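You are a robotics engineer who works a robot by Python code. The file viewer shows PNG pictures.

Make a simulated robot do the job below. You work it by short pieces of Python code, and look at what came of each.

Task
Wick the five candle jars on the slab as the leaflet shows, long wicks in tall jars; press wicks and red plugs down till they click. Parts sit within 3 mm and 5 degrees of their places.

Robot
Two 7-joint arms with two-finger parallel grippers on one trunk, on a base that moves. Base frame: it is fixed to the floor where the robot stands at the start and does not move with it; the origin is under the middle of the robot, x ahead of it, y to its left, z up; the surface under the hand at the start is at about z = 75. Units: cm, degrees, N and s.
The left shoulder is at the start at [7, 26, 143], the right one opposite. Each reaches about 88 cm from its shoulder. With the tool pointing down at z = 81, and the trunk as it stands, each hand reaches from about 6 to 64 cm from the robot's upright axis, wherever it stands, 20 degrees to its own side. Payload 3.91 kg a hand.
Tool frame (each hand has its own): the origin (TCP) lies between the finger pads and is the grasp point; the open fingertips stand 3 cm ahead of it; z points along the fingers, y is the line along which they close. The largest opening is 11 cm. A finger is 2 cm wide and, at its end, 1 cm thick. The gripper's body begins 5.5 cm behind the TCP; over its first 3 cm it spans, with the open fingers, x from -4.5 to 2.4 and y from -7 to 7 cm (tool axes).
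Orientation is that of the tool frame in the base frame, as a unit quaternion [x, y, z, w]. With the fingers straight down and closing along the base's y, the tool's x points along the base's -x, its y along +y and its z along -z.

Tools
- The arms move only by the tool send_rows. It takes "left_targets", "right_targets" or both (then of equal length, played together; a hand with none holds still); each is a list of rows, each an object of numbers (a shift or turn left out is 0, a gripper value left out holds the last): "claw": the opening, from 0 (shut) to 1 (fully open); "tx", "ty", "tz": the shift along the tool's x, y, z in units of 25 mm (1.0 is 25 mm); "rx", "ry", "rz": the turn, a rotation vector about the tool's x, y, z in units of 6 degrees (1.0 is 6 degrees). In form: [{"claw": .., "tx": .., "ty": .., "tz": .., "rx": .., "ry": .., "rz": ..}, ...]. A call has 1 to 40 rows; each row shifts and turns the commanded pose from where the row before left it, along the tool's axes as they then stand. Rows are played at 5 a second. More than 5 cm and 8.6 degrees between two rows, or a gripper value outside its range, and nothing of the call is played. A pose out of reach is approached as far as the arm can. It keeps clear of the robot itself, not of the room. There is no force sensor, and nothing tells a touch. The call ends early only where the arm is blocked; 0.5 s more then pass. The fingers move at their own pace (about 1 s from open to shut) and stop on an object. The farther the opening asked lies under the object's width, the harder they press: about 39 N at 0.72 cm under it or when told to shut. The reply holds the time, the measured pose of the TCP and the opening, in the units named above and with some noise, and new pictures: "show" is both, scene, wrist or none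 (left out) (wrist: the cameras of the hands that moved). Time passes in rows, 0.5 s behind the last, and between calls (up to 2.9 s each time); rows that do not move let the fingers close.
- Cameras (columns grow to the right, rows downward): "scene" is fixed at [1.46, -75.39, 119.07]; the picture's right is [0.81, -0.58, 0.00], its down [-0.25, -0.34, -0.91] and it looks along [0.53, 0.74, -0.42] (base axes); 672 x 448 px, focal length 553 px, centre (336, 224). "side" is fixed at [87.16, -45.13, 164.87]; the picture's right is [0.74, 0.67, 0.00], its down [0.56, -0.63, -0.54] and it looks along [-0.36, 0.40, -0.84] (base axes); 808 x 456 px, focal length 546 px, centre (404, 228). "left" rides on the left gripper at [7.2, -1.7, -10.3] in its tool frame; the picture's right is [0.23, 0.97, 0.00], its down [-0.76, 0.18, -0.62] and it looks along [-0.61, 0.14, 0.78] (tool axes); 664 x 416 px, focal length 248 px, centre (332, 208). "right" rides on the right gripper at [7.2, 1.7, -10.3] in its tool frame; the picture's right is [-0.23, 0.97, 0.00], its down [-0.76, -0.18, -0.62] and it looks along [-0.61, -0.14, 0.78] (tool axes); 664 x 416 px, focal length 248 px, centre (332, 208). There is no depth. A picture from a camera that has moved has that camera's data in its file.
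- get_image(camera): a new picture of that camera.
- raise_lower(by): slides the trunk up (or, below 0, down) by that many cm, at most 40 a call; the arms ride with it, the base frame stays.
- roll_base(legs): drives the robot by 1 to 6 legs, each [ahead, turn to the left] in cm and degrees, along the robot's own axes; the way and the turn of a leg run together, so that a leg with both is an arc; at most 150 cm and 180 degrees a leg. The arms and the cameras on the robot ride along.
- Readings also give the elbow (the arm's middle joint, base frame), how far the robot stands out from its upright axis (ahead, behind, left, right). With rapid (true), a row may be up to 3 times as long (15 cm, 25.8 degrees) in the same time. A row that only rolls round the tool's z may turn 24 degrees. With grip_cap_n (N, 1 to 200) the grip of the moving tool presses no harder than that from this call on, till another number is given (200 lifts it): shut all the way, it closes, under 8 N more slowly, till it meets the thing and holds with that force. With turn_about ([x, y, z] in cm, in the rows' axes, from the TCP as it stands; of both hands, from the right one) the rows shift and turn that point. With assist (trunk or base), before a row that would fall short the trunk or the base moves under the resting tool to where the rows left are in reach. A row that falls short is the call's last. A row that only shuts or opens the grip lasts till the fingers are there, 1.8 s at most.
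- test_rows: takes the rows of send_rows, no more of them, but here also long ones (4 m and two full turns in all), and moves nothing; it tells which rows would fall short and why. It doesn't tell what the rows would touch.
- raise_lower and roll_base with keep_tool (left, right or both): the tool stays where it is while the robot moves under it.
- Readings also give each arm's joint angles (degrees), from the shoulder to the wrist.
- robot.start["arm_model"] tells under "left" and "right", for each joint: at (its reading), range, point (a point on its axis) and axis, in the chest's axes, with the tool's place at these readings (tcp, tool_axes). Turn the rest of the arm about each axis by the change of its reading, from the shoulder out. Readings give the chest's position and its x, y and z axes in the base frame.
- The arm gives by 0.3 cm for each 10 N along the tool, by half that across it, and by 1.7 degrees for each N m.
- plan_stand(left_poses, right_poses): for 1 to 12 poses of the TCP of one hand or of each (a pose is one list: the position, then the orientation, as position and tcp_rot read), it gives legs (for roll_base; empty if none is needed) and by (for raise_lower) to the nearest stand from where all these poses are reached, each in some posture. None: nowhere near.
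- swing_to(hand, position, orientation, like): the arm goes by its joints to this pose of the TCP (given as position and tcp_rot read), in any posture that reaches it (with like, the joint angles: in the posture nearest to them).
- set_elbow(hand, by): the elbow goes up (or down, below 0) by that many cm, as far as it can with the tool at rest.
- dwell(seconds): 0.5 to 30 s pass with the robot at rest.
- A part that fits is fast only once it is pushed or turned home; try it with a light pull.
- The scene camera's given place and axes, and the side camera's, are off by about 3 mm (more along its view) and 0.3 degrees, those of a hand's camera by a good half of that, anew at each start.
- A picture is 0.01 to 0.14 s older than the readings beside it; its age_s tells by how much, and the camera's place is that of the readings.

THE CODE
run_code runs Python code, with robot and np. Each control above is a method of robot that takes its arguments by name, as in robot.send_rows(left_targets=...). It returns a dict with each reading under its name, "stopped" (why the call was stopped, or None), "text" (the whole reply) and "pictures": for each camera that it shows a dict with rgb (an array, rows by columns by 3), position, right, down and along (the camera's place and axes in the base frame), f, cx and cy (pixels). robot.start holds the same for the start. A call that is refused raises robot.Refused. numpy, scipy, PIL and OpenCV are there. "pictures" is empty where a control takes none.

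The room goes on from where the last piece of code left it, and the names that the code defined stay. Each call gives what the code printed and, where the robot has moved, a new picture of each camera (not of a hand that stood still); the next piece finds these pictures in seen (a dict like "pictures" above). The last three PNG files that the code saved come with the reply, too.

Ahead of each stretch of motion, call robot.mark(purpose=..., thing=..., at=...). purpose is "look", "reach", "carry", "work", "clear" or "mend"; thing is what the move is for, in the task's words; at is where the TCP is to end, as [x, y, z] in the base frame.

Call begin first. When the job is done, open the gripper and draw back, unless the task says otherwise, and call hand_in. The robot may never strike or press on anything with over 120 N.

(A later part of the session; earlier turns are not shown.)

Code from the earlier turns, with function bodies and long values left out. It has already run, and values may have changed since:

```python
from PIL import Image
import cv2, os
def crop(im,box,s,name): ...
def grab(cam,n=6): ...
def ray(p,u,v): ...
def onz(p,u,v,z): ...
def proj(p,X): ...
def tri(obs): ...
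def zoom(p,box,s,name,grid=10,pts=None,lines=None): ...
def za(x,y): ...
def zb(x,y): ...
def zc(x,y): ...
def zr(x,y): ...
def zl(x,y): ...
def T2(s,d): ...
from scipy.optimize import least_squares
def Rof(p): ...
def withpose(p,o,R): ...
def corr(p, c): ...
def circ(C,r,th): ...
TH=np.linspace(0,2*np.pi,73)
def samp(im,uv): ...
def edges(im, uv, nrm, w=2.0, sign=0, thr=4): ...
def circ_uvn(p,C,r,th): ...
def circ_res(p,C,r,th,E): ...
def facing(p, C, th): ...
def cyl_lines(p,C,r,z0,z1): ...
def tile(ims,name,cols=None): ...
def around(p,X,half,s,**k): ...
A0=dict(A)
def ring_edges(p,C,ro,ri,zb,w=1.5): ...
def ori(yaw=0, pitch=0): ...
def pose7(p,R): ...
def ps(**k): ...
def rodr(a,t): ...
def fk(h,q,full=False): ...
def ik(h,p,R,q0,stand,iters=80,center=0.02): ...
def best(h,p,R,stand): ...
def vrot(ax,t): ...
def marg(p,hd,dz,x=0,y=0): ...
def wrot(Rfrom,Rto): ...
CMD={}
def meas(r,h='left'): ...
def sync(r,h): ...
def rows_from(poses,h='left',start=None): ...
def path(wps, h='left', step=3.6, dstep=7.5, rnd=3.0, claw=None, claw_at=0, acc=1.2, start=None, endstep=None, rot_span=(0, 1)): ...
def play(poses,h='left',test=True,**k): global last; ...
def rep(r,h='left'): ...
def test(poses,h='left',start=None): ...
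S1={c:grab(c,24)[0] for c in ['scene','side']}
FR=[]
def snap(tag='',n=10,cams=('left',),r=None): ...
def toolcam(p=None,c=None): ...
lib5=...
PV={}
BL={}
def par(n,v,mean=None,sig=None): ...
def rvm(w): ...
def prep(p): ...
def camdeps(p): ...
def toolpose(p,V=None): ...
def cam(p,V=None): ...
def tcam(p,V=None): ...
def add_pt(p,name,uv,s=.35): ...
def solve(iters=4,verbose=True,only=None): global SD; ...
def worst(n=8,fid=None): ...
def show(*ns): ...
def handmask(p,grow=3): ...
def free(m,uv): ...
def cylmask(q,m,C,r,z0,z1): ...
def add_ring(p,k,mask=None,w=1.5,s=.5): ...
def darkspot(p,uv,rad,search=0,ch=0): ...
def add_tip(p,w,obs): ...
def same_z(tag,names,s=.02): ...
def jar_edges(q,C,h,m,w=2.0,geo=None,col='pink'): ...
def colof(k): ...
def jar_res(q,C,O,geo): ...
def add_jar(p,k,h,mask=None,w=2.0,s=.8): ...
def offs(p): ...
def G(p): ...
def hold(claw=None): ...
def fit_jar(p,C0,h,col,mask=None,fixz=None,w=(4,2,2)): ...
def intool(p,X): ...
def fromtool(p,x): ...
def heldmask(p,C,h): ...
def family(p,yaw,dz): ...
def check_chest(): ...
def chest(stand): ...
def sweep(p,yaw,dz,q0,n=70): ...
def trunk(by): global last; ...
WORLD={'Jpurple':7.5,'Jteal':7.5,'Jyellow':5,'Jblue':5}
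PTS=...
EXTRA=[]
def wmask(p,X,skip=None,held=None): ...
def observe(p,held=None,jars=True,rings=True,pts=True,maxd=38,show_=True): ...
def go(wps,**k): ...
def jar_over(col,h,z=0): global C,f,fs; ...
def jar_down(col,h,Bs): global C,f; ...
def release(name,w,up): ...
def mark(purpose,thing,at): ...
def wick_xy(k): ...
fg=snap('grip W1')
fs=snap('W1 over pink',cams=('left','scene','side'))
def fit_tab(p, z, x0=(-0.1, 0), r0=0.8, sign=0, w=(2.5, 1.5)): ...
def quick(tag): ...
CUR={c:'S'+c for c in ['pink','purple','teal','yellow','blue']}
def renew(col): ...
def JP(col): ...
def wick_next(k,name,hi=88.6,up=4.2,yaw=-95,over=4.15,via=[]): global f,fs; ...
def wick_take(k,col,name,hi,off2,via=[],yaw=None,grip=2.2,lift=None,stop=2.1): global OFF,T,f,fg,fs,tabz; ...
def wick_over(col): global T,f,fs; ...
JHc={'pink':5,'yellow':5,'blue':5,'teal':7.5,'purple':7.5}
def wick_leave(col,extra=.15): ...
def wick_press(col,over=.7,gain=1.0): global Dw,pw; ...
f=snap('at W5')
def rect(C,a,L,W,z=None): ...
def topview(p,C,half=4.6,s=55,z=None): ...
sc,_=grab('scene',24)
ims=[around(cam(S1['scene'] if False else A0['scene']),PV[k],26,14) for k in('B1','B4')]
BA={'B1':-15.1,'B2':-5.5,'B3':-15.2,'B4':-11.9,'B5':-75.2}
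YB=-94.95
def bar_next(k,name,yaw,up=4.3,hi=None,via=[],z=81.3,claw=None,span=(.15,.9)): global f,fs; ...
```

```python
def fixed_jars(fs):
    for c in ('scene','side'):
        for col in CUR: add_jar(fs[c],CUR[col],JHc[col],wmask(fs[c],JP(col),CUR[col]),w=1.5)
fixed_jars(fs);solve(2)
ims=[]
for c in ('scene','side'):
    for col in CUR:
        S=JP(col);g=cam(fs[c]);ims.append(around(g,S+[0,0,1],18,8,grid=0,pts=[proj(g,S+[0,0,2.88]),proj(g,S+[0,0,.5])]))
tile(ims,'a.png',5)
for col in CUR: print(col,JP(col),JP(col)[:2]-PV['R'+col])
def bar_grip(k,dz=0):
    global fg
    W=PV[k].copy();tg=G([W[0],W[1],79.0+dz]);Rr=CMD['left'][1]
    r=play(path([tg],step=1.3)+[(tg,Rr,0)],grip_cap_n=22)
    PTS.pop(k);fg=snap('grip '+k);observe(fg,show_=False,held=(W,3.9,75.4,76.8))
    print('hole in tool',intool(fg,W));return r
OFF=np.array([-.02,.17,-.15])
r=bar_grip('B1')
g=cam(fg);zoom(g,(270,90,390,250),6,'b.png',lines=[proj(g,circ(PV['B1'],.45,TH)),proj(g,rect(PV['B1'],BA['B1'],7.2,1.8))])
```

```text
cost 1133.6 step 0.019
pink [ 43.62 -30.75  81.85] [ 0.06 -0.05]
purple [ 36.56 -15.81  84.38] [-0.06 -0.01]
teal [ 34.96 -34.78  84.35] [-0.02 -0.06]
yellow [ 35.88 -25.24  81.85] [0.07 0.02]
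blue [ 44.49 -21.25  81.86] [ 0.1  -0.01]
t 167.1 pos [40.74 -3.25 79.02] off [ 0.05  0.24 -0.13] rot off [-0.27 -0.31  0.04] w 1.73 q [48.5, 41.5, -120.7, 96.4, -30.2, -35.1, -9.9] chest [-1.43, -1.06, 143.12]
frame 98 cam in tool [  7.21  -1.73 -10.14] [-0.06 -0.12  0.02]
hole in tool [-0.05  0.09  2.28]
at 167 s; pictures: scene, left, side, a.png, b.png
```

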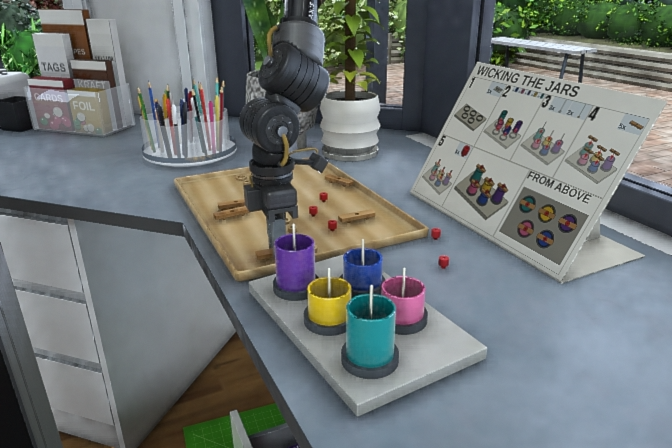

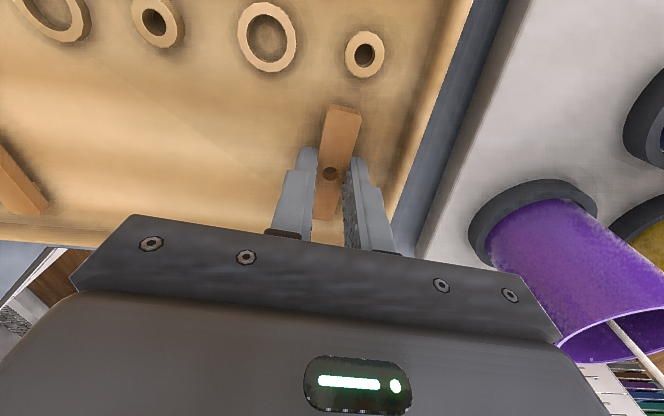

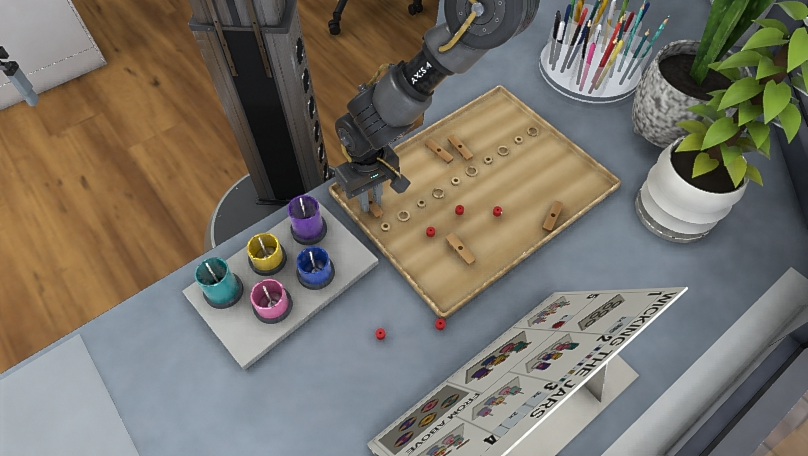

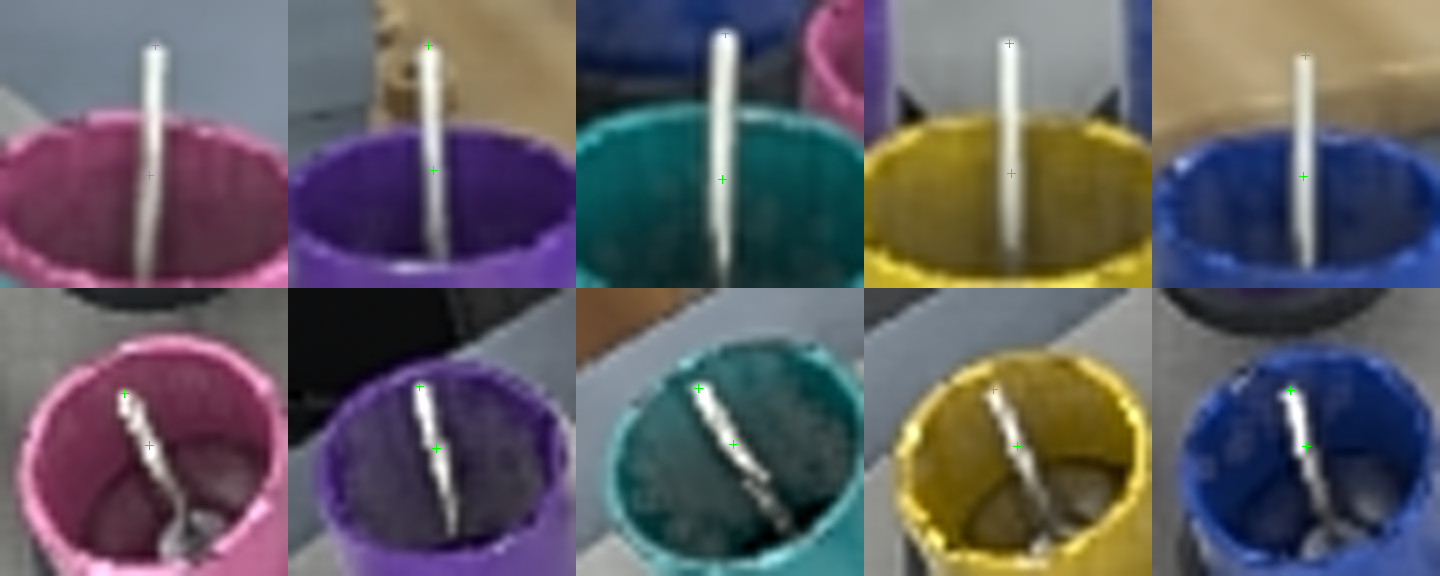

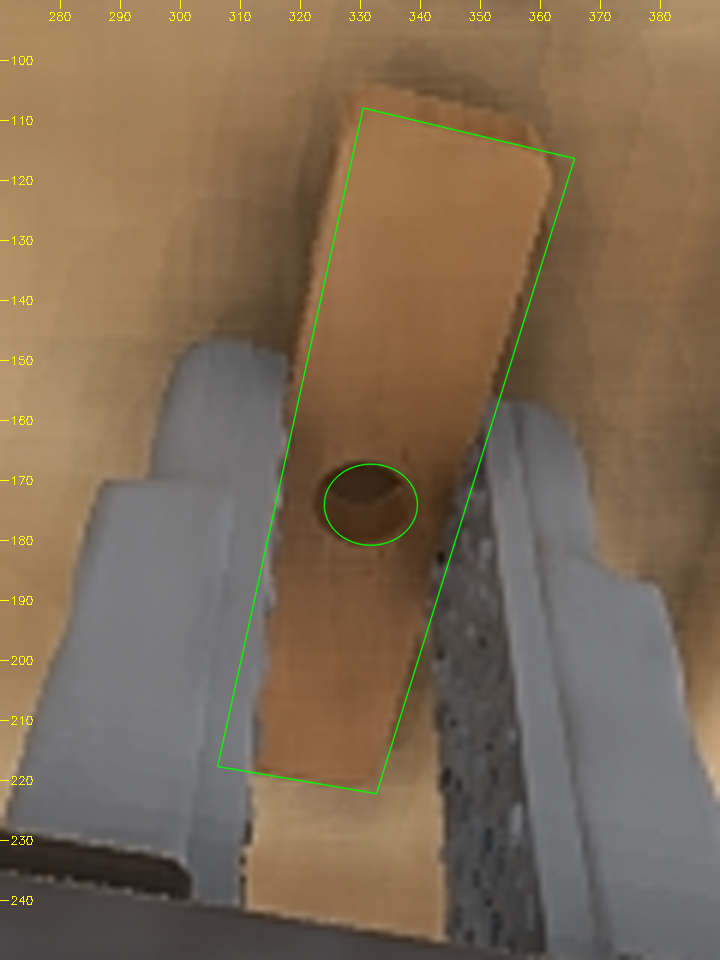

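```python
def barmask(p,hz):
    q=tcam(p);m=np.zeros(p['rgb'].shape[:2],np.uint8)
    P=proj(q,[[x,y,z] for x in(-3.9,3.9) for y in(-1.05,1.05) for z in(hz,hz+.9)]);cv2.fillConvexPoly(m,cv2.convexHull(P.astype(np.int32)),1);return m
HELDMASK=None
_hm=handmask if 'HM0' not in globals() else HM0
HM0=_hm
def handmask(p,grow=3):
    m=HM0(p,grow)
    if p.get('extra') is not None: m=m|cv2.dilate(p['extra'],np.ones((2*grow+1,)*2,np.uint8))
    return m
def fit_hole(p,hz,x0=(0,0),r0=.45,w=(3,1.5,1.2)):
    q=tcam(p);x=np.array([*x0,r0]);th=np.linspace(0,2*np.pi,32,endpoint=False);im=np.log(p['f32'][...,0]+5)*80
    for ww in w:
        uv,n=circ_uvn(q,[x[0],x[1],hz],x[2],th);E,ok,g=edges(im,uv,n,ww,1,thr=3)
        s=least_squares(lambda x:np.concatenate([circ_res(q,[x[0],x[1],hz],x[2],th[ok],E[ok]),[(x[2]-r0)*20]]),x,loss='cauchy',f_scale=.4);x=s.x
    p.setdefault('E',{})['hole']=E[ok];return x,ok.sum(),np.median(np.abs(s.fun))
def bar_yaw(p,hz,x):
    q=tcam(p);a=np.linspace(1.6,3.2,12);out=[]
    for sg in(-1,1):
        X=np.stack([x[0]+a,np.full(12,x[1]+sg*.9),np.full(12,hz)],1);uv=proj(q,X);n=proj(q,X+[0,sg*.01,0])-uv;n/=np.linalg.norm(n,axis=1)[:,None]
        E,ok,g=edges(p['f32'],uv,n,3,thr=5)
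        ys=[]
        for e in E[ok]:
            o,d=ray(q,*e);Z=o+d*(hz-o[2])/d[2];ys.append(Z[1]-x[1])
        out.append(round(float(np.median(ys)),2) if ys else None)
    return out
def bar_over(col):
    global fs,f,Hh,hx
    fs=snap('bar over '+col,cams=('left','scene','side'));f=fs['left'];prep(f);f['extra']=barmask(f,hz)
    observe(f)
    hx,n,e=fit_hole(f,hz);Hh=fromtool(f,[hx[0],hx[1],hz]);S=JP(col)
    print('hole',hx,n,e,Hh,'jar',S,'err',Hh[:2]-S[:2],'bar sides',bar_yaw(f,hz,hx))
    g=cam(f);ims=[zoom(g,(275,95,385,205),5,None,pts=np.concatenate([f['E']['hole'],f['E'].get(CUR[col],f['E']['hole'])]))]
    for c in('scene','side'):
        g=cam(fs[c]);ims.append(around(g,Hh-[0,0,1.5],34,8,lines=[proj(g,rect(Hh,YB,7.2,1.8)),proj(g,[S,S+[0,0,2.88]])]))
    tile(ims,'a.png')
def bar_carry(k,col,name,hi,off2,via=[],lift=None,span=(.1,.9)):
    global hz
    hz=intool(fg,PV[k])[2];S=JP(col);p0=CMD['left'][0];zs=S[2]+2.88+.55+1.33+hz
    W=[p0+[0,0,lift or max(hi,zs)-p0[2]]]+[np.array(v)-off2 for v in via]
    if hi>zs+.3: W.append(np.array([S[0],S[1],hi])-off2)
    P=go(W+[(np.array([S[0],S[1],zs])-off2,ori(YB))],rnd=2.0,step=3.4,acc=.9,rot_span=span,dstep=8.2)
    t=test(P);assert 'every' in t,t
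    mark('carry',name,[S[0],S[1],S[2]+.8+hz])
    r=play(P);bar_over(col)
bar_carry('B1','purple','bar for the purple jar',91.4,np.array([0,.15,-.15]))
```

```text
t 171.3 pos [ 36.54 -15.82  91.42] off [-0.03  0.14 -0.15] rot off [ 0.24 -0.09 -0.16] w 1.73 q [59.6, 30.7, -104.5, 109.4, -68.4, -34.3, 121.7] chest [-1.43, -1.1, 143.08]
frame 99 cam in tool [  7.42  -1.87 -10.23] [-0.1   0.18 -0.08]
cost 1183.1 step 0.021
{'Rteal': 1, 'Rpurple': 12, 'Rblue': 12, 'Syellow+': 9, 'Spurple+': 26, 'Sblue+': 55, 'P1': 1, 'P2': 1}
[(0.8, (99, 'Sblue+')), (0.6, (99, 'Spurple+')), (0.3, (99, 'Rteal')), (0.3, (99, 'Rblue'))]
frame corr [ 0.03 -0.07 -0.   -0.05 -0.02 -0.03] offs (array([-0.07,  0.18, -0.19]), array([ 0.16, -0.16, -0.12]))
hole [-0.06 -0.01  0.45] 30 0.09554030882417237 [ 36.49 -15.84  89.1 ] jar [ 36.57 -15.81  84.38] err [-0.08 -0.03] bar sides [-0.96, 0.89]
at 171 s; pictures: scene, left, side, a.png
```

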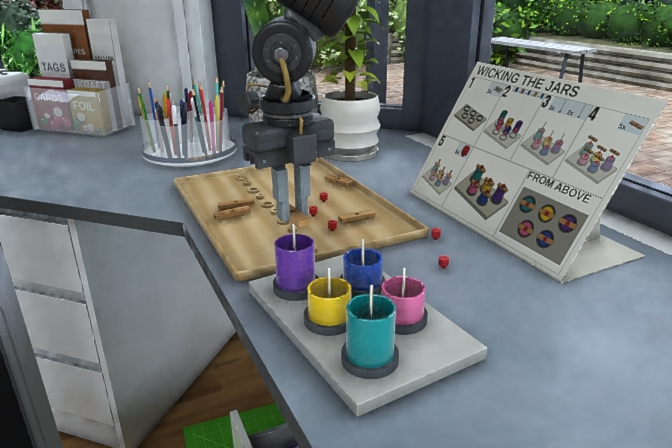

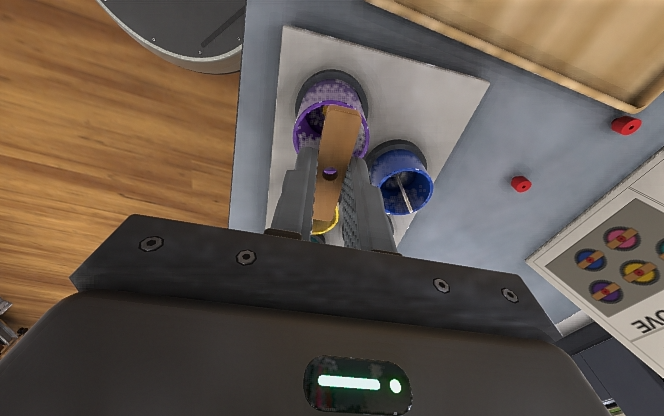

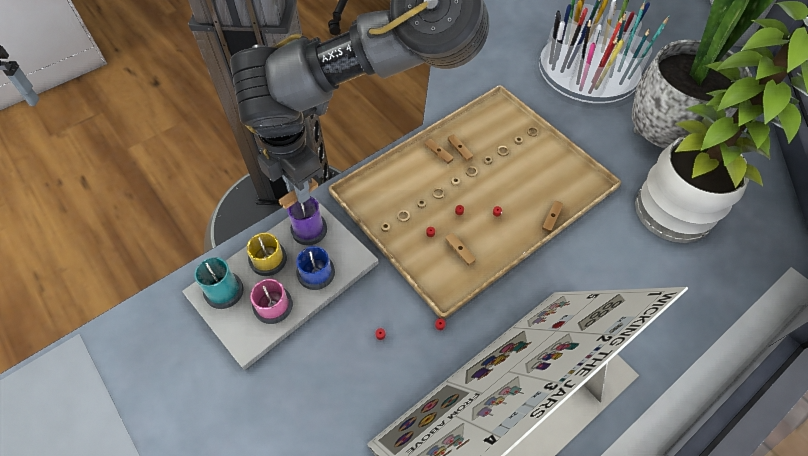

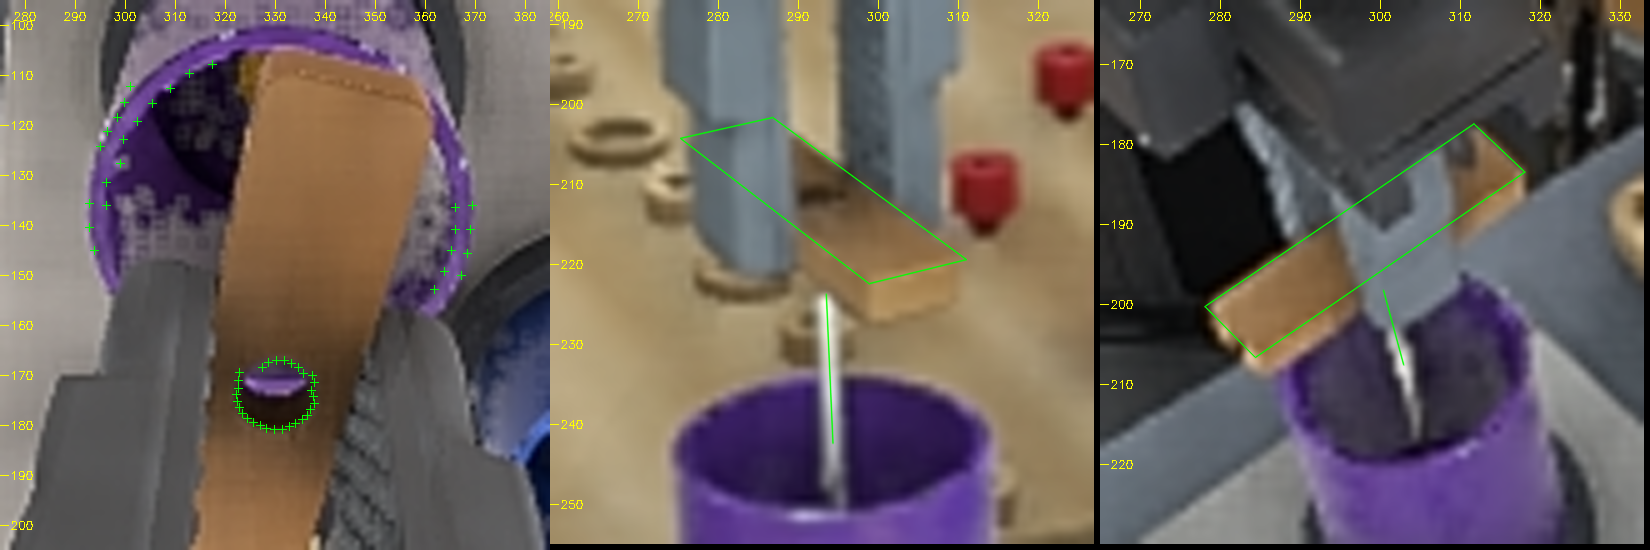

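```python
def bar_thread(col,gain=.8,left=.85):
    S=JP(col);d=np.array([*(S[:2]-Hh[:2]),0])*gain;p0=CMD['left'][0]+d;Rr=CMD['left'][1];D=Hh[2]-(S[2]+.8+left)
    r=play([(p0-[0,0,D*z],Rr,None) for z in(.06,.22,.45,.7,.9,1)])
    bar_over(col)
bar_thread('purple')
```

```text
t 172.9 pos [ 36.62 -15.69  88.44] off [-0.01  0.25 -0.06] rot off [ 0.24 -0.09 -0.16] w 1.73 q [56.4, 30.3, -104.9, 104.0, -63.5, -35.3, 115.4] chest [-1.43, -1.09, 143.08]
frame 102 cam in tool [  7.31  -1.79 -10.24] [-0.21  0.04 -0.01]
cost 1221.8 step 0.023
{'Rpurple': 14, 'Rblue': 10, 'Syellow+': 10, 'Spurple+': 23, 'Sblue+': 55, 'P1': 1}
[(1.1, (102, 'P2')), (0.8, (102, 'Spurple+')), (0.7, (102, 'Sblue+')), (0.7, (102, 'P1'))]
frame corr [ 0.   -0.1  -0.04 -0.01  0.07 -0.05] offs (array([-0.04,  0.2 , -0.13]), array([ 0.14, -0.05, -0.21]))
hole [-0.07 -0.02  0.45] 29 0.22864205182573172 [ 36.56 -15.81  86.09] jar [ 36.57 -15.8   84.38] err [-0. -0.] bar sides [-0.95, 0.89]
at 173 s; pictures: scene, left, side, a.png
```

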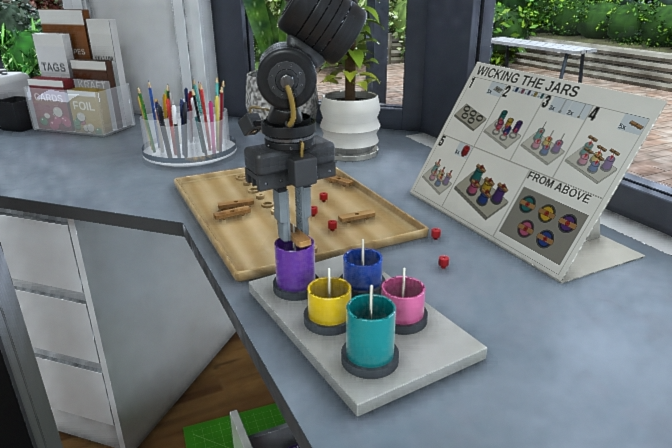

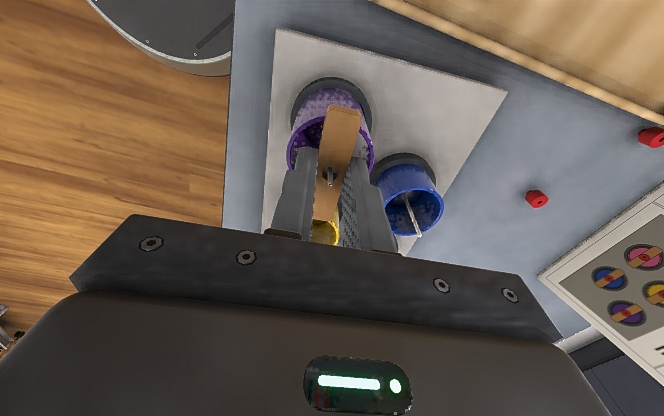

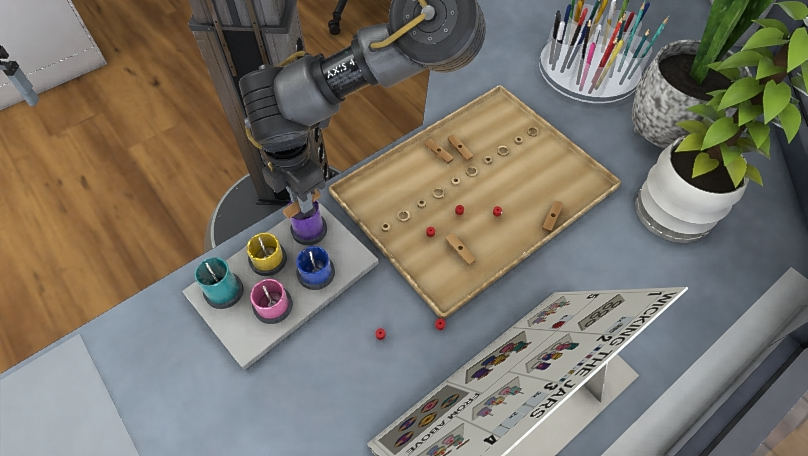

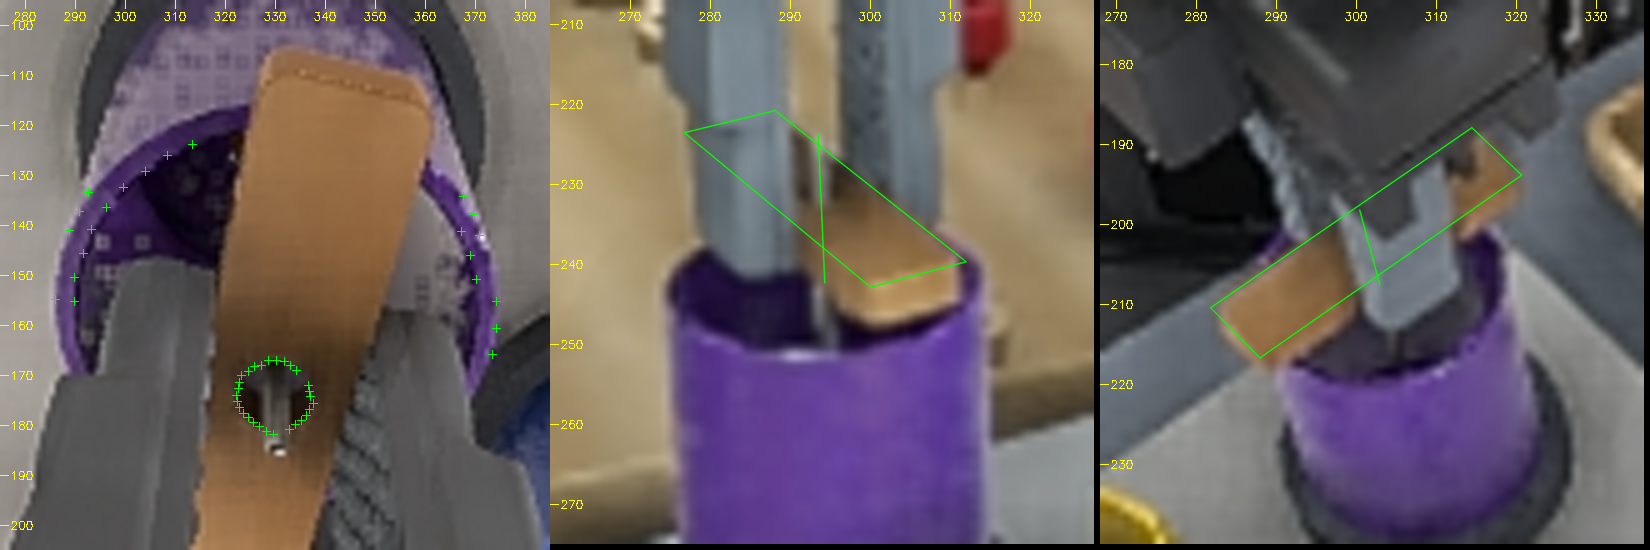

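```python
def bar_seat(col,gain=.8,extra=.15):
    S=JP(col);d=np.array([*(S[:2]-Hh[:2]),0])*gain;p0=CMD['left'][0]+d;Rr=CMD['left'][1];D=Hh[2]-(S[2]+.8)+extra
    r=play([(p0-[0,0,D*z],Rr,None) for z in(.25,.6,.85,1)])
    bar_over(col);print('bar top over rim',Hh[2]-JP(col)[2])
bar_seat('purple')
```

```text
t 173.8 pos [ 36.49 -15.69  87.35] off [-0.14  0.25 -0.09] rot off [ 0.24 -0.09 -0.16] w 1.73 q [55.4, 30.1, -105.1, 102.3, -62.0, -35.5, 113.6] chest [-1.43, -1.09, 143.09]
frame 105 cam in tool [  7.2   -1.71 -10.38] [-0.14  0.08  0.04]
cost 1254.4 step 0.024
{'Rpurple': 14, 'Rblue': 11, 'Syellow+': 12, 'Spurple+': 20, 'Sblue+': 55, 'P1': 1}
[(0.7, (105, 'Spurple+')), (0.7, (105, 'Sblue+')), (0.4, (105, 'Syellow+')), (0.3, (105, 'Rpurple'))]
frame corr [ 0.05 -0.02  0.04  0.03 -0.01  0.02] offs (array([-0.09,  0.21, -0.01]), array([ 0.22, -0.15, -0.14]))
hole [-0.08 -0.02  0.45] 28 0.18463059879720195 [ 36.52 -15.79  85.15] jar [ 36.56 -15.8   84.38] err [-0.04  0.01] bar sides [-0.93, 0.89]
bar top over rim 0.770188688245824
at 174 s; pictures: scene, left, side, a.png
```

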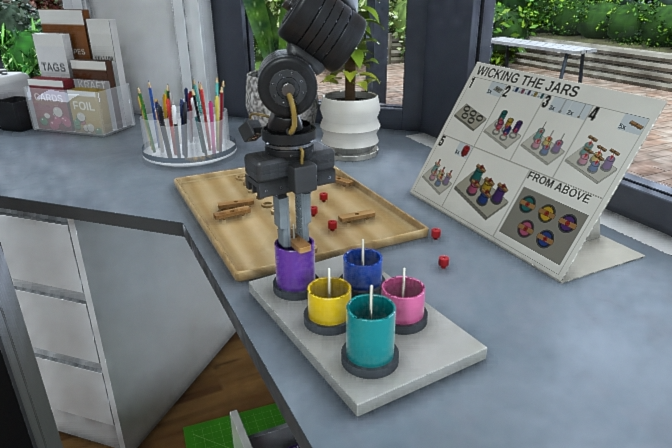

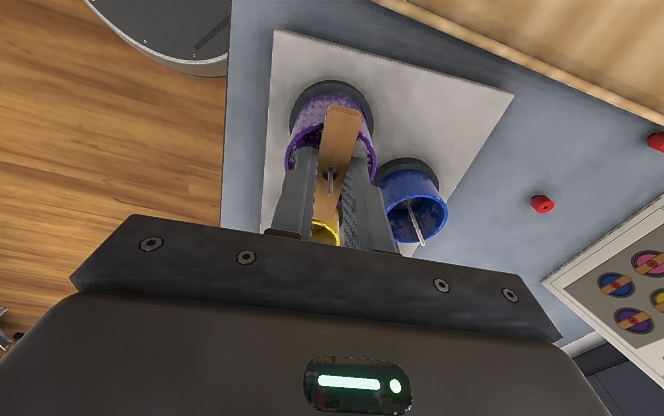

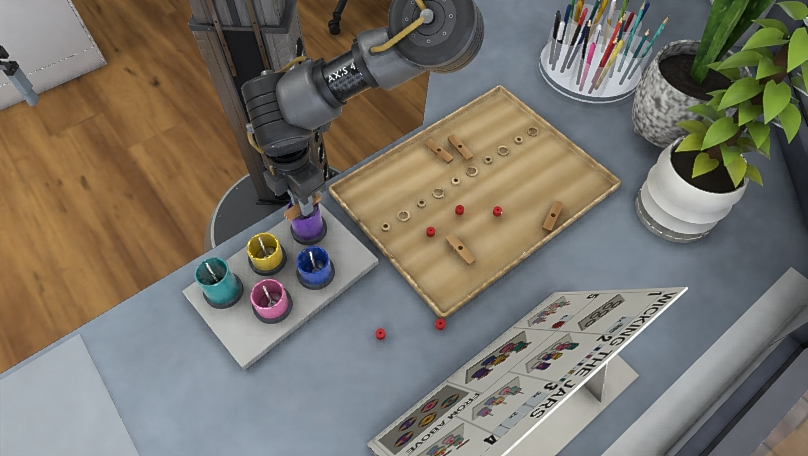

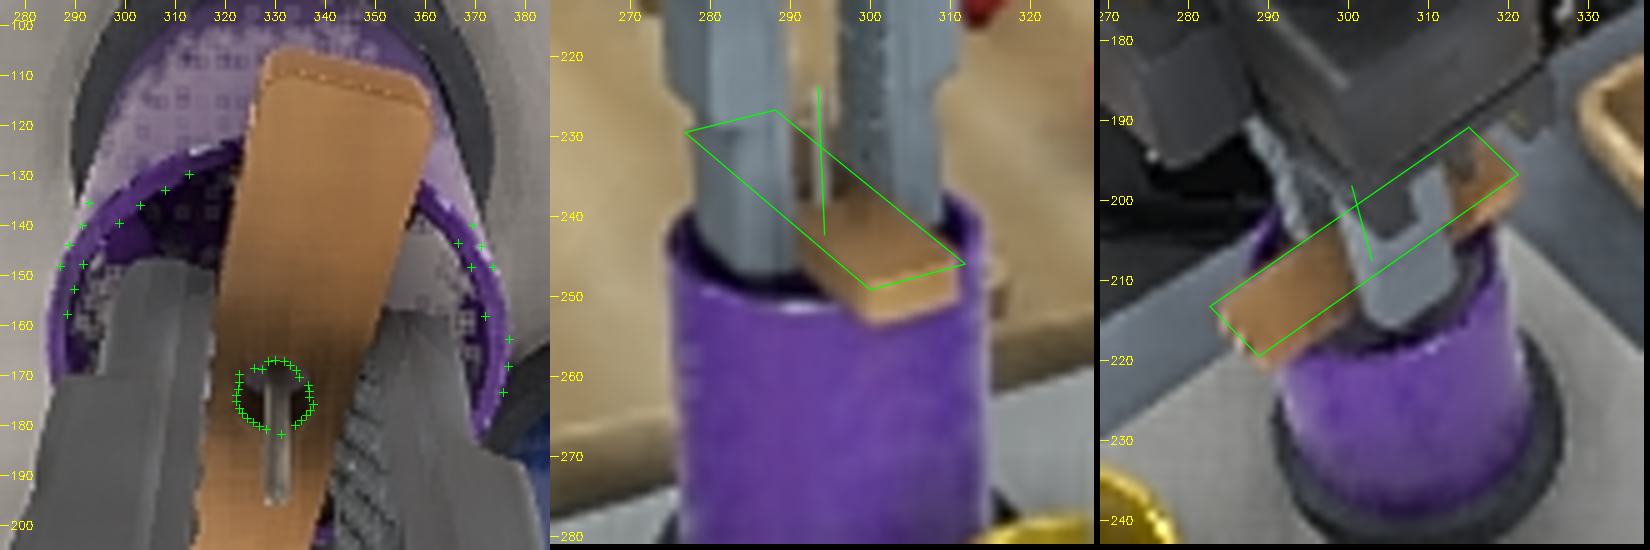

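```python
def bar_leave(col):
    release('bar on the %s jar'%col,2.45,4)
    S=JP(col);EXTRA.append((S,3.75,S[2],S[2]+.85)) if False else None
    BARS[col]=True
BARS={}
def wmask(p,X,skip=None,held=None):
    q=cam(p);m=handmask(p) if p['cam']=='left' else np.zeros(p['rgb'].shape[:2],np.uint8)
    d=np.linalg.norm(np.asarray(X)[:2]-q['position'][:2])
    for k,h in WORLD.items():
        if k!=skip and np.linalg.norm(PV[k][:2]-q['position'][:2])<d+1: cylmask(q,m,PV[k],3.05,PV[k][2]-h,PV[k][2]+.1)
    for col in BARS:
        S=JP(col);Xs=np.concatenate([rect(S,YB,7.6,2.2,z) for z in(S[2]-.1,S[2]+.9)])
        if ((Xs-q['position'])@q['along']).min()>1: cv2.fillConvexPoly(m,cv2.convexHull(np.clip(proj(q,Xs),-3000,3000).astype(np.int32)),1)
    for C,r,z0,z1 in EXTRA+([held] if held else []): cylmask(q,m,C,r,z0,z1)
    return m
bar_leave('purple')
OFF=np.array([-.08,.2,-.2])
bar_next('B4','bar for the blue jar',BA['B4'],up=4.4,hi=86,claw=3.0,via=[[43,-11.5,91.5]],span=(.15,.92))
```

```text
t 174.4 pos [ 36.59 -15.71  87.45] off [-0.04  0.23  0.01] rot off [ 0.15 -0.17 -0.16] w 2.41 q [55.3, 30.0, -105.1, 102.1, -61.9, -35.7, 113.4] chest [-1.41, -1.09, 143.07]
t 178.0 pos [60.43  0.75 81.28] off [-0.06  0.32 -0.22] rot off [-0.13 -0.1  -0.16] w 3.02 q [42.8, 55.1, -94.7, 74.2, -40.1, -12.3, 143.7] chest [-1.43, -1.06, 143.16]
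frame 108 cam in tool [  7.27  -1.74 -10.37] [0.1  0.18 0.2 ]
cost 1254.7 step 0.045
{'P3': 1, 'P4': 1, 'P5': 1, 'B4': 1}
[(0.3, (108, 'B4')), (0.1, (108, 'P3')), (0.1, (108, 'P4')), (0.0, (108, 'P5'))]
frame corr [ 0.01  0.   -0.01  0.   -0.    0.01] offs (array([-0.08,  0.32, -0.2 ]), array([ 0.  , -0.04, -0.2 ]))
hole in tool [-0.02 -0.12  4.62]
at 178 s; pictures: scene, left, side, a.png
```

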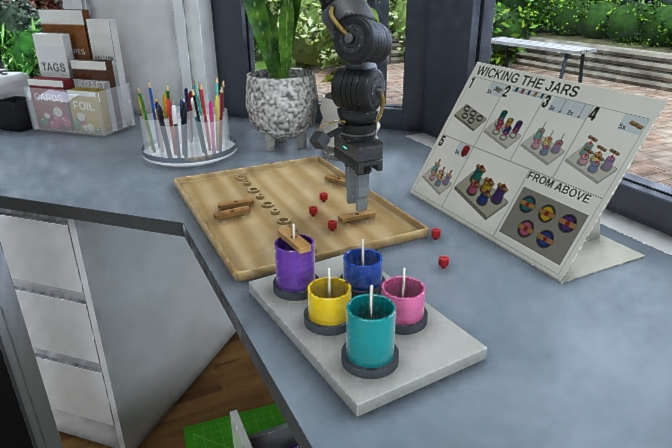

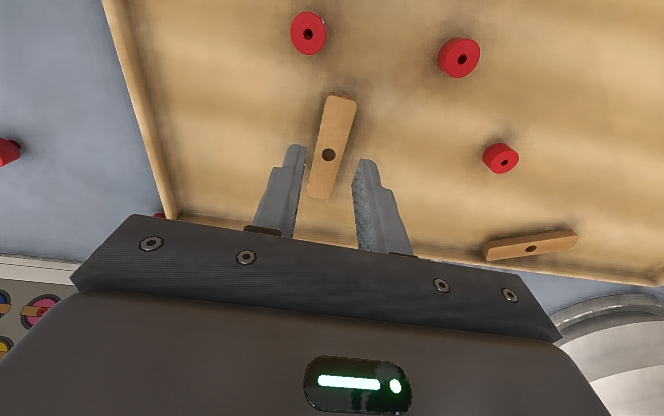

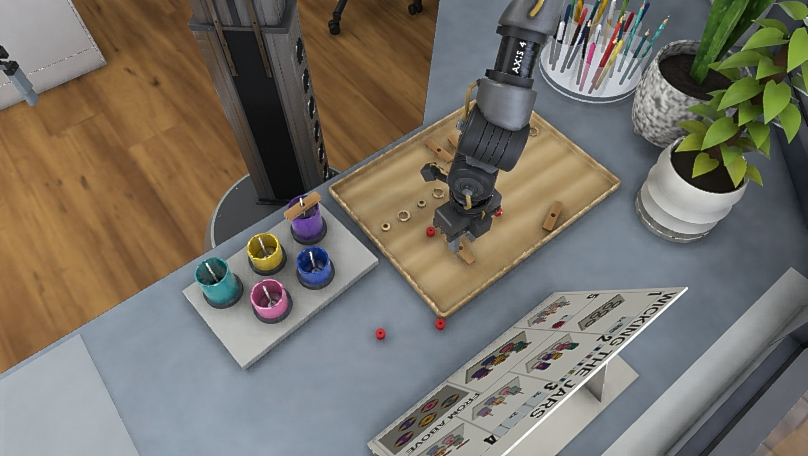

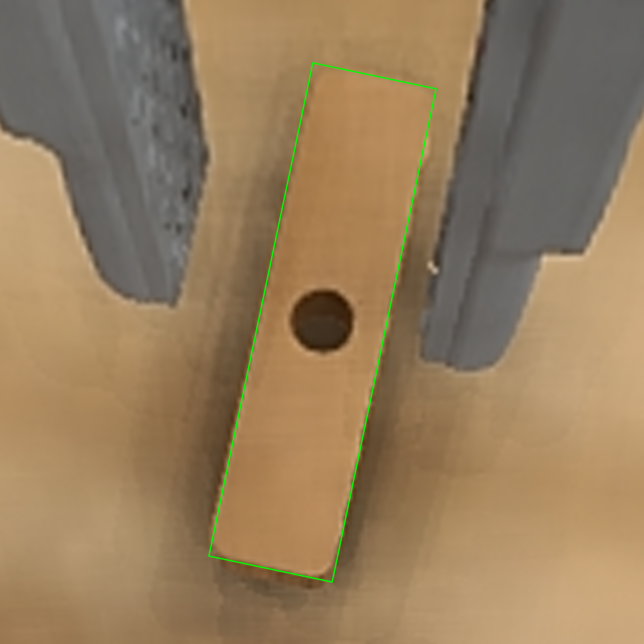

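```python
OFF=np.array([-.08,.25,-.2])
r=bar_grip('B4');assert 1.6<r['left_gripper_width']<1.9
bar_carry('B4','blue','bar for the blue jar',88.9,np.array([-.08,.15,-.17]),lift=6,via=[[49,-15,89.2]])
```

```text
t 180.8 pos [60.57  0.75 79.04] off [ 0.08  0.37 -0.16] rot off [ 0.19 -0.37 -0.39] w 1.72 q [40.8, 52.2, -94.7, 68.9, -37.7, -11.2, 141.7] chest [-1.44, -1.05, 143.16]
frame 111 cam in tool [  7.37  -1.65 -10.3 ] [ 0.02  0.03 -0.04]
Traceback (most recent call last):
  File "code73", line 3, in <module>
    r=bar_grip('B4');assert 1.6<r['left_gripper_width']<1.9
  File "code68", line 16, in bar_grip
    PTS.pop(k);fg=snap('grip '+k);observe(fg,show_=False,held=(W,3.9,75.4,76.8))
                                  ~~~~~~~^^^^^^^^^^^^^^^^^^^^^^^^^^^^^^^^^^^^^^^
IndexError: list index out of range
at 181 s; pictures: scene, left, side
```

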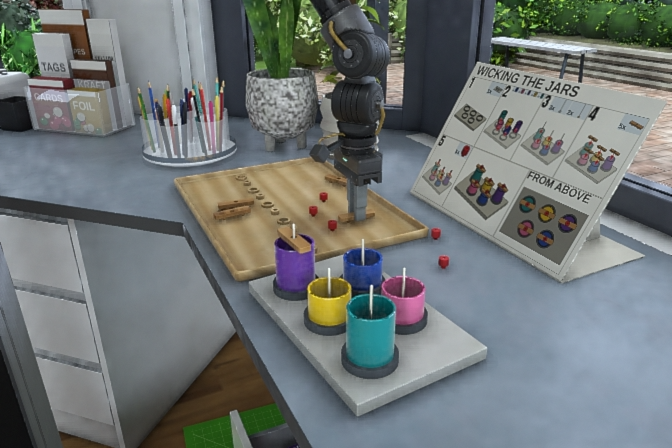

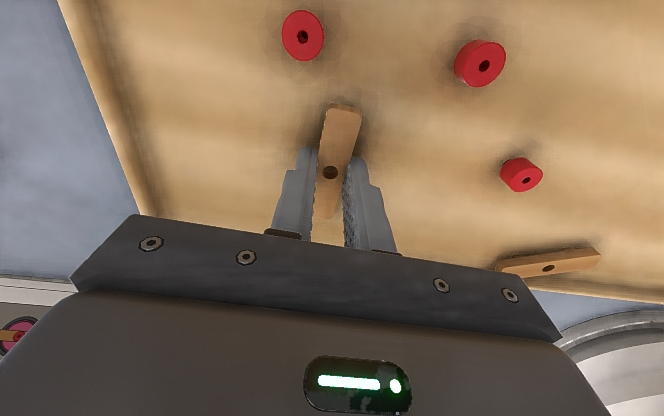

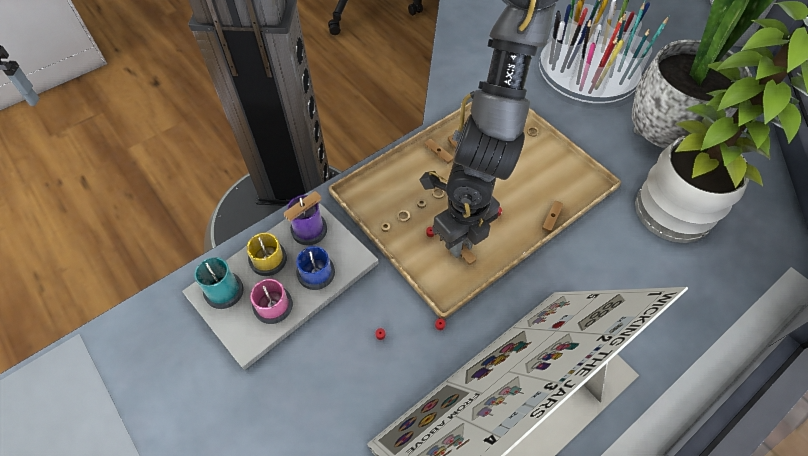

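```python
bad=[]
for k,(d,fn) in BL.items():
    try: fn(PV)
    except Exception as e: bad.append(k)
print(bad)
for k in bad:
    p=FR[k[0]];print(k,cam(p)['position'],PV[k[1]]);BL.pop(k)
show('jargeo','c_left','ringgeo')
def cyl_lines(p,C,r,z0,z1):
    d=np.asarray(p['position'])[:2]-np.asarray(C)[:2]; D=np.linalg.norm(d)
    a=np.arctan2(d[1],d[0]);b=np.arccos(min(r/D,.9999))
    return [np.array([[C[0]+r*np.cos(t),C[1]+r*np.sin(t),z] for z in (z0,z1)]) for t in (a+b,a-b)]
_je=jar_edges if 'JE0' not in globals() else JE0
JE0=_je
def jar_edges(q,C,h,m,w=2.0,geo=None,col='pink'):
    O=JE0(q,C,h,m,w,geo,col)
    if np.linalg.norm(np.asarray(q['position'])[:2]-C[:2])<4: O=[o for o in O if o[0]!='s']
    return O
# drop blocks of jars seen from nearly straight above, which make the fit restless
for k in list(BL):
    if isinstance(k[0],int) and k[1][0] in 'S' and np.linalg.norm(cam(FR[k[0]])['position'][:2]-PV[k[1]][:2])<4: print('drop',k);BL.pop(k)
solve(3);worst(6)
observe(fg,held=(PV['B4'],3.9,75.4,76.8));print(intool(fg,PV['B4']));show('jargeo','c_left','ringgeo')
```

```text
[(51, 'Sblue')]
(51, 'Sblue') [ 42.63 -23.24  98.05] [ 44.43 -21.18  81.85]
jargeo [2.764, 2.524, -0.243, 0.182, -0.23] +- 0
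c_left [0.084, -0.011, 0.138, 0.09, 0.048, 0.168] +- 0
ringgeo [3.392, 2.85, 78.064, 76.894] +- 0
drop (33, 'Spurple')
drop (36, 'Spurple')
drop (62, 'Spurple')
drop (71, 'Syellow+')
cost 1162.2 step 0.003
[(2.1, (1, 'C2')), (1.3, (95, 'Syellow+')), (1.3, (0, 'P1')), (1.1, (102, 'P2')), (1.0, (3, 'C2')), (1.0, (0, 'P2'))]
cost 1167.3 step 0.026
{'P3': 1, 'P4': 1, 'P5': 1}
[(0.2, (111, 'P5')), (0.1, (111, 'P4')), (0.1, (111, 'P3'))]
frame corr [-0.04 -0.02 -0.02 -0.01  0.    0.03] offs (array([-0.03,  0.39, -0.18]), array([ 0.18, -0.34, -0.35]))
[ 0.03 -0.16  2.33]
jargeo [2.757, 2.528, -0.2, 0.25, -0.283] +- [0.   0.   0.05 0.04 0.04]
c_left [0.087, -0.015, 0.13, 0.075, 0.041, 0.164] +- [0.01 0.04 0.05 0.03 0.03 0.03]
ringgeo [3.392, 2.85, 78.07, 76.9] +- [0.   0.   0.06 0.06]
at 181 s; pictures: none, as the robot has not moved
```

```python
src=lib5[lib5.index('def solve'):lib5.index('def worst')].replace('(2.5 if it>0 else 8)','(8 if (it==0 and only is not None) else 2.5)')
exec(src);solve(2)
bar_carry('B4','blue','bar for the blue jar',88.9,np.array([-.08,.15,-.17]),lift=6,via=[[49,-15,89.2]])
```

```text
cost 1161.7 step 0.001
t 185.0 pos [ 44.65 -21.23  89.  ] off [ 0.11  0.19 -0.12] rot off [ 0.15 -0.17  0.33] w 1.72 q [62.9, 30.2, -105.4, 89.5, -59.4, -22.8, 103.0] chest [-1.4, -0.91, 142.98]
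frame 112 cam in tool [  7.49  -1.8  -10.24] [-0.09  0.06  0.03]
cost 1196.8 step 0.002
{'Rteal': 8, 'Ryellow': 19, 'Rpurple': 10, 'Rblue': 13, 'Spink+': 7, 'Syellow+': 88, 'Steal+': 1, 'Spurple+': 36, 'Sblue+': 31, 'P1': 1, 'P2': 1}
[(0.6, (112, 'Spurple+')), (0.6, (112, 'Sblue+')), (0.4, (112, 'Spink+')), (0.4, (112, 'Steal+'))]
frame corr [ 0.01 -0.02 -0.06 -0.1  -0.09 -0.05] offs (array([ 0.09,  0.3 , -0.2 ]), array([ 0.03, -0.29,  0.26]))
hole [ 0.01 -0.01  0.44] 32 0.08924045101206125 [ 44.63 -21.1   86.59] jar [ 44.46 -21.27  81.86] err [0.17 0.16] bar sides [-0.96, 0.9]
at 185 s; pictures: scene, left, side, a.png
```

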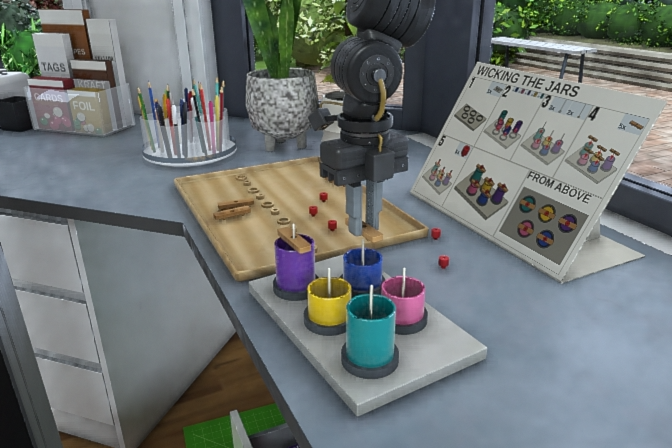

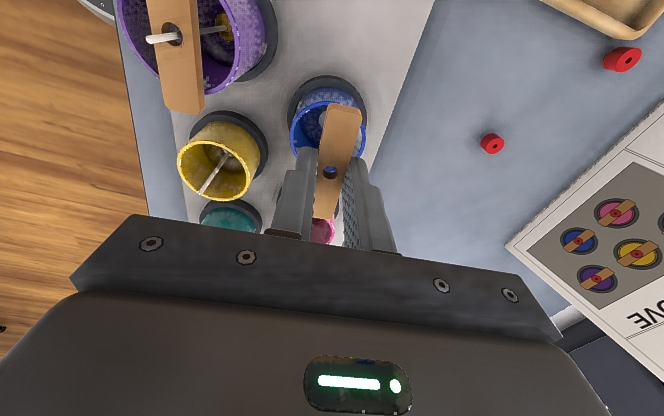

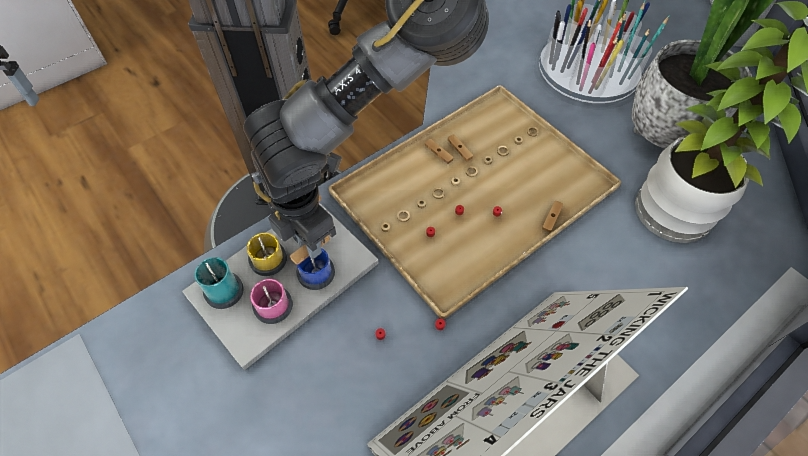

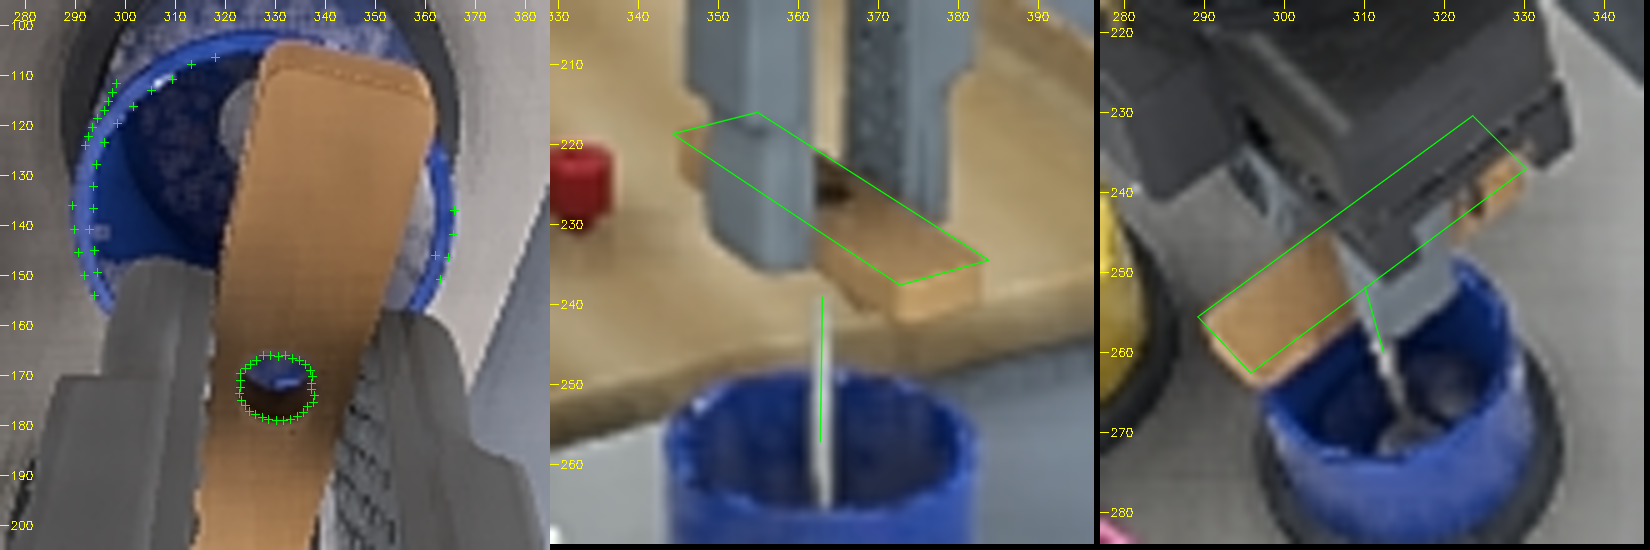

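```python
bar_thread('blue')
if np.linalg.norm(Hh[:2]-JP('blue')[:2])<.15: bar_seat('blue',extra=.1)
```

```text
t 186.5 pos [ 44.48 -21.37  85.78] off [ 0.08  0.18 -0.26] rot off [ 0.15 -0.17  0.33] w 1.72 q [59.8, 28.1, -106.0, 83.4, -55.6, -22.6, 98.8] chest [-1.39, -0.91, 142.98]
frame 115 cam in tool [  7.3   -1.56 -10.27] [-0.09 -0.01  0.17]
cost 1244.0 step 0.002
{'Rteal': 4, 'Ryellow': 18, 'Rpurple': 9, 'Rblue': 14, 'Spink+': 4, 'Syellow+': 77, 'Spurple+': 31, 'Sblue+': 30, 'P1': 1}
[(0.8, (115, 'Sblue+')), (0.7, (115, 'Spurple+')), (0.5, (115, 'Syellow+')), (0.3, (115, 'Ryellow'))]
frame corr [-0.07 -0.01 -0.   -0.05 -0.04 -0.03] offs (array([ 0.09,  0.2 , -0.27]), array([ 0.09, -0.26,  0.21]))
hole [ 0.02 -0.01  0.44] 30 0.09498829675112966 [ 44.48 -21.33  83.43] jar [ 44.46 -21.26  81.86] err [ 0.02 -0.08] bar sides [-0.94, 0.91]
t 187.7 pos [ 44.41 -21.31  85.02] off [ 0.03  0.18 -0.15] rot off [-0.01 -0.16  0.33] w 1.72 q [59.0, 27.8, -106.2, 82.3, -54.6, -22.7, 98.0] chest [-1.4, -0.9, 142.99]
frame 118 cam in tool [  7.44  -1.74 -10.23] [ 0.04  0.01 -0.03]
cost 1285.2 step 0.002
{'Ryellow': 18, 'Rpurple': 8, 'Rblue': 14, 'Spink+': 2, 'Syellow+': 59, 'Spurple+': 31, 'Sblue+': 30, 'P1': 1}
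[(0.8, (118, 'Sblue+')), (0.7, (118, 'Spurple+')), (0.6, (118, 'P1')), (0.4, (118, 'Syellow+'))]
frame corr [-0.04 -0.05  0.03 -0.06 -0.09 -0.04] offs (array([-0.02,  0.25, -0.15]), array([-0.04, -0.24,  0.28]))
hole [ 0.01 -0.01  0.44] 30 0.13644790393074951 [ 44.36 -21.23  82.69] jar [ 44.46 -21.25  81.86] err [-0.1   0.02] bar sides [-0.93, 0.91]
bar top over rim 0.827898119813895
at 188 s; pictures: scene, left, side, a.png
```

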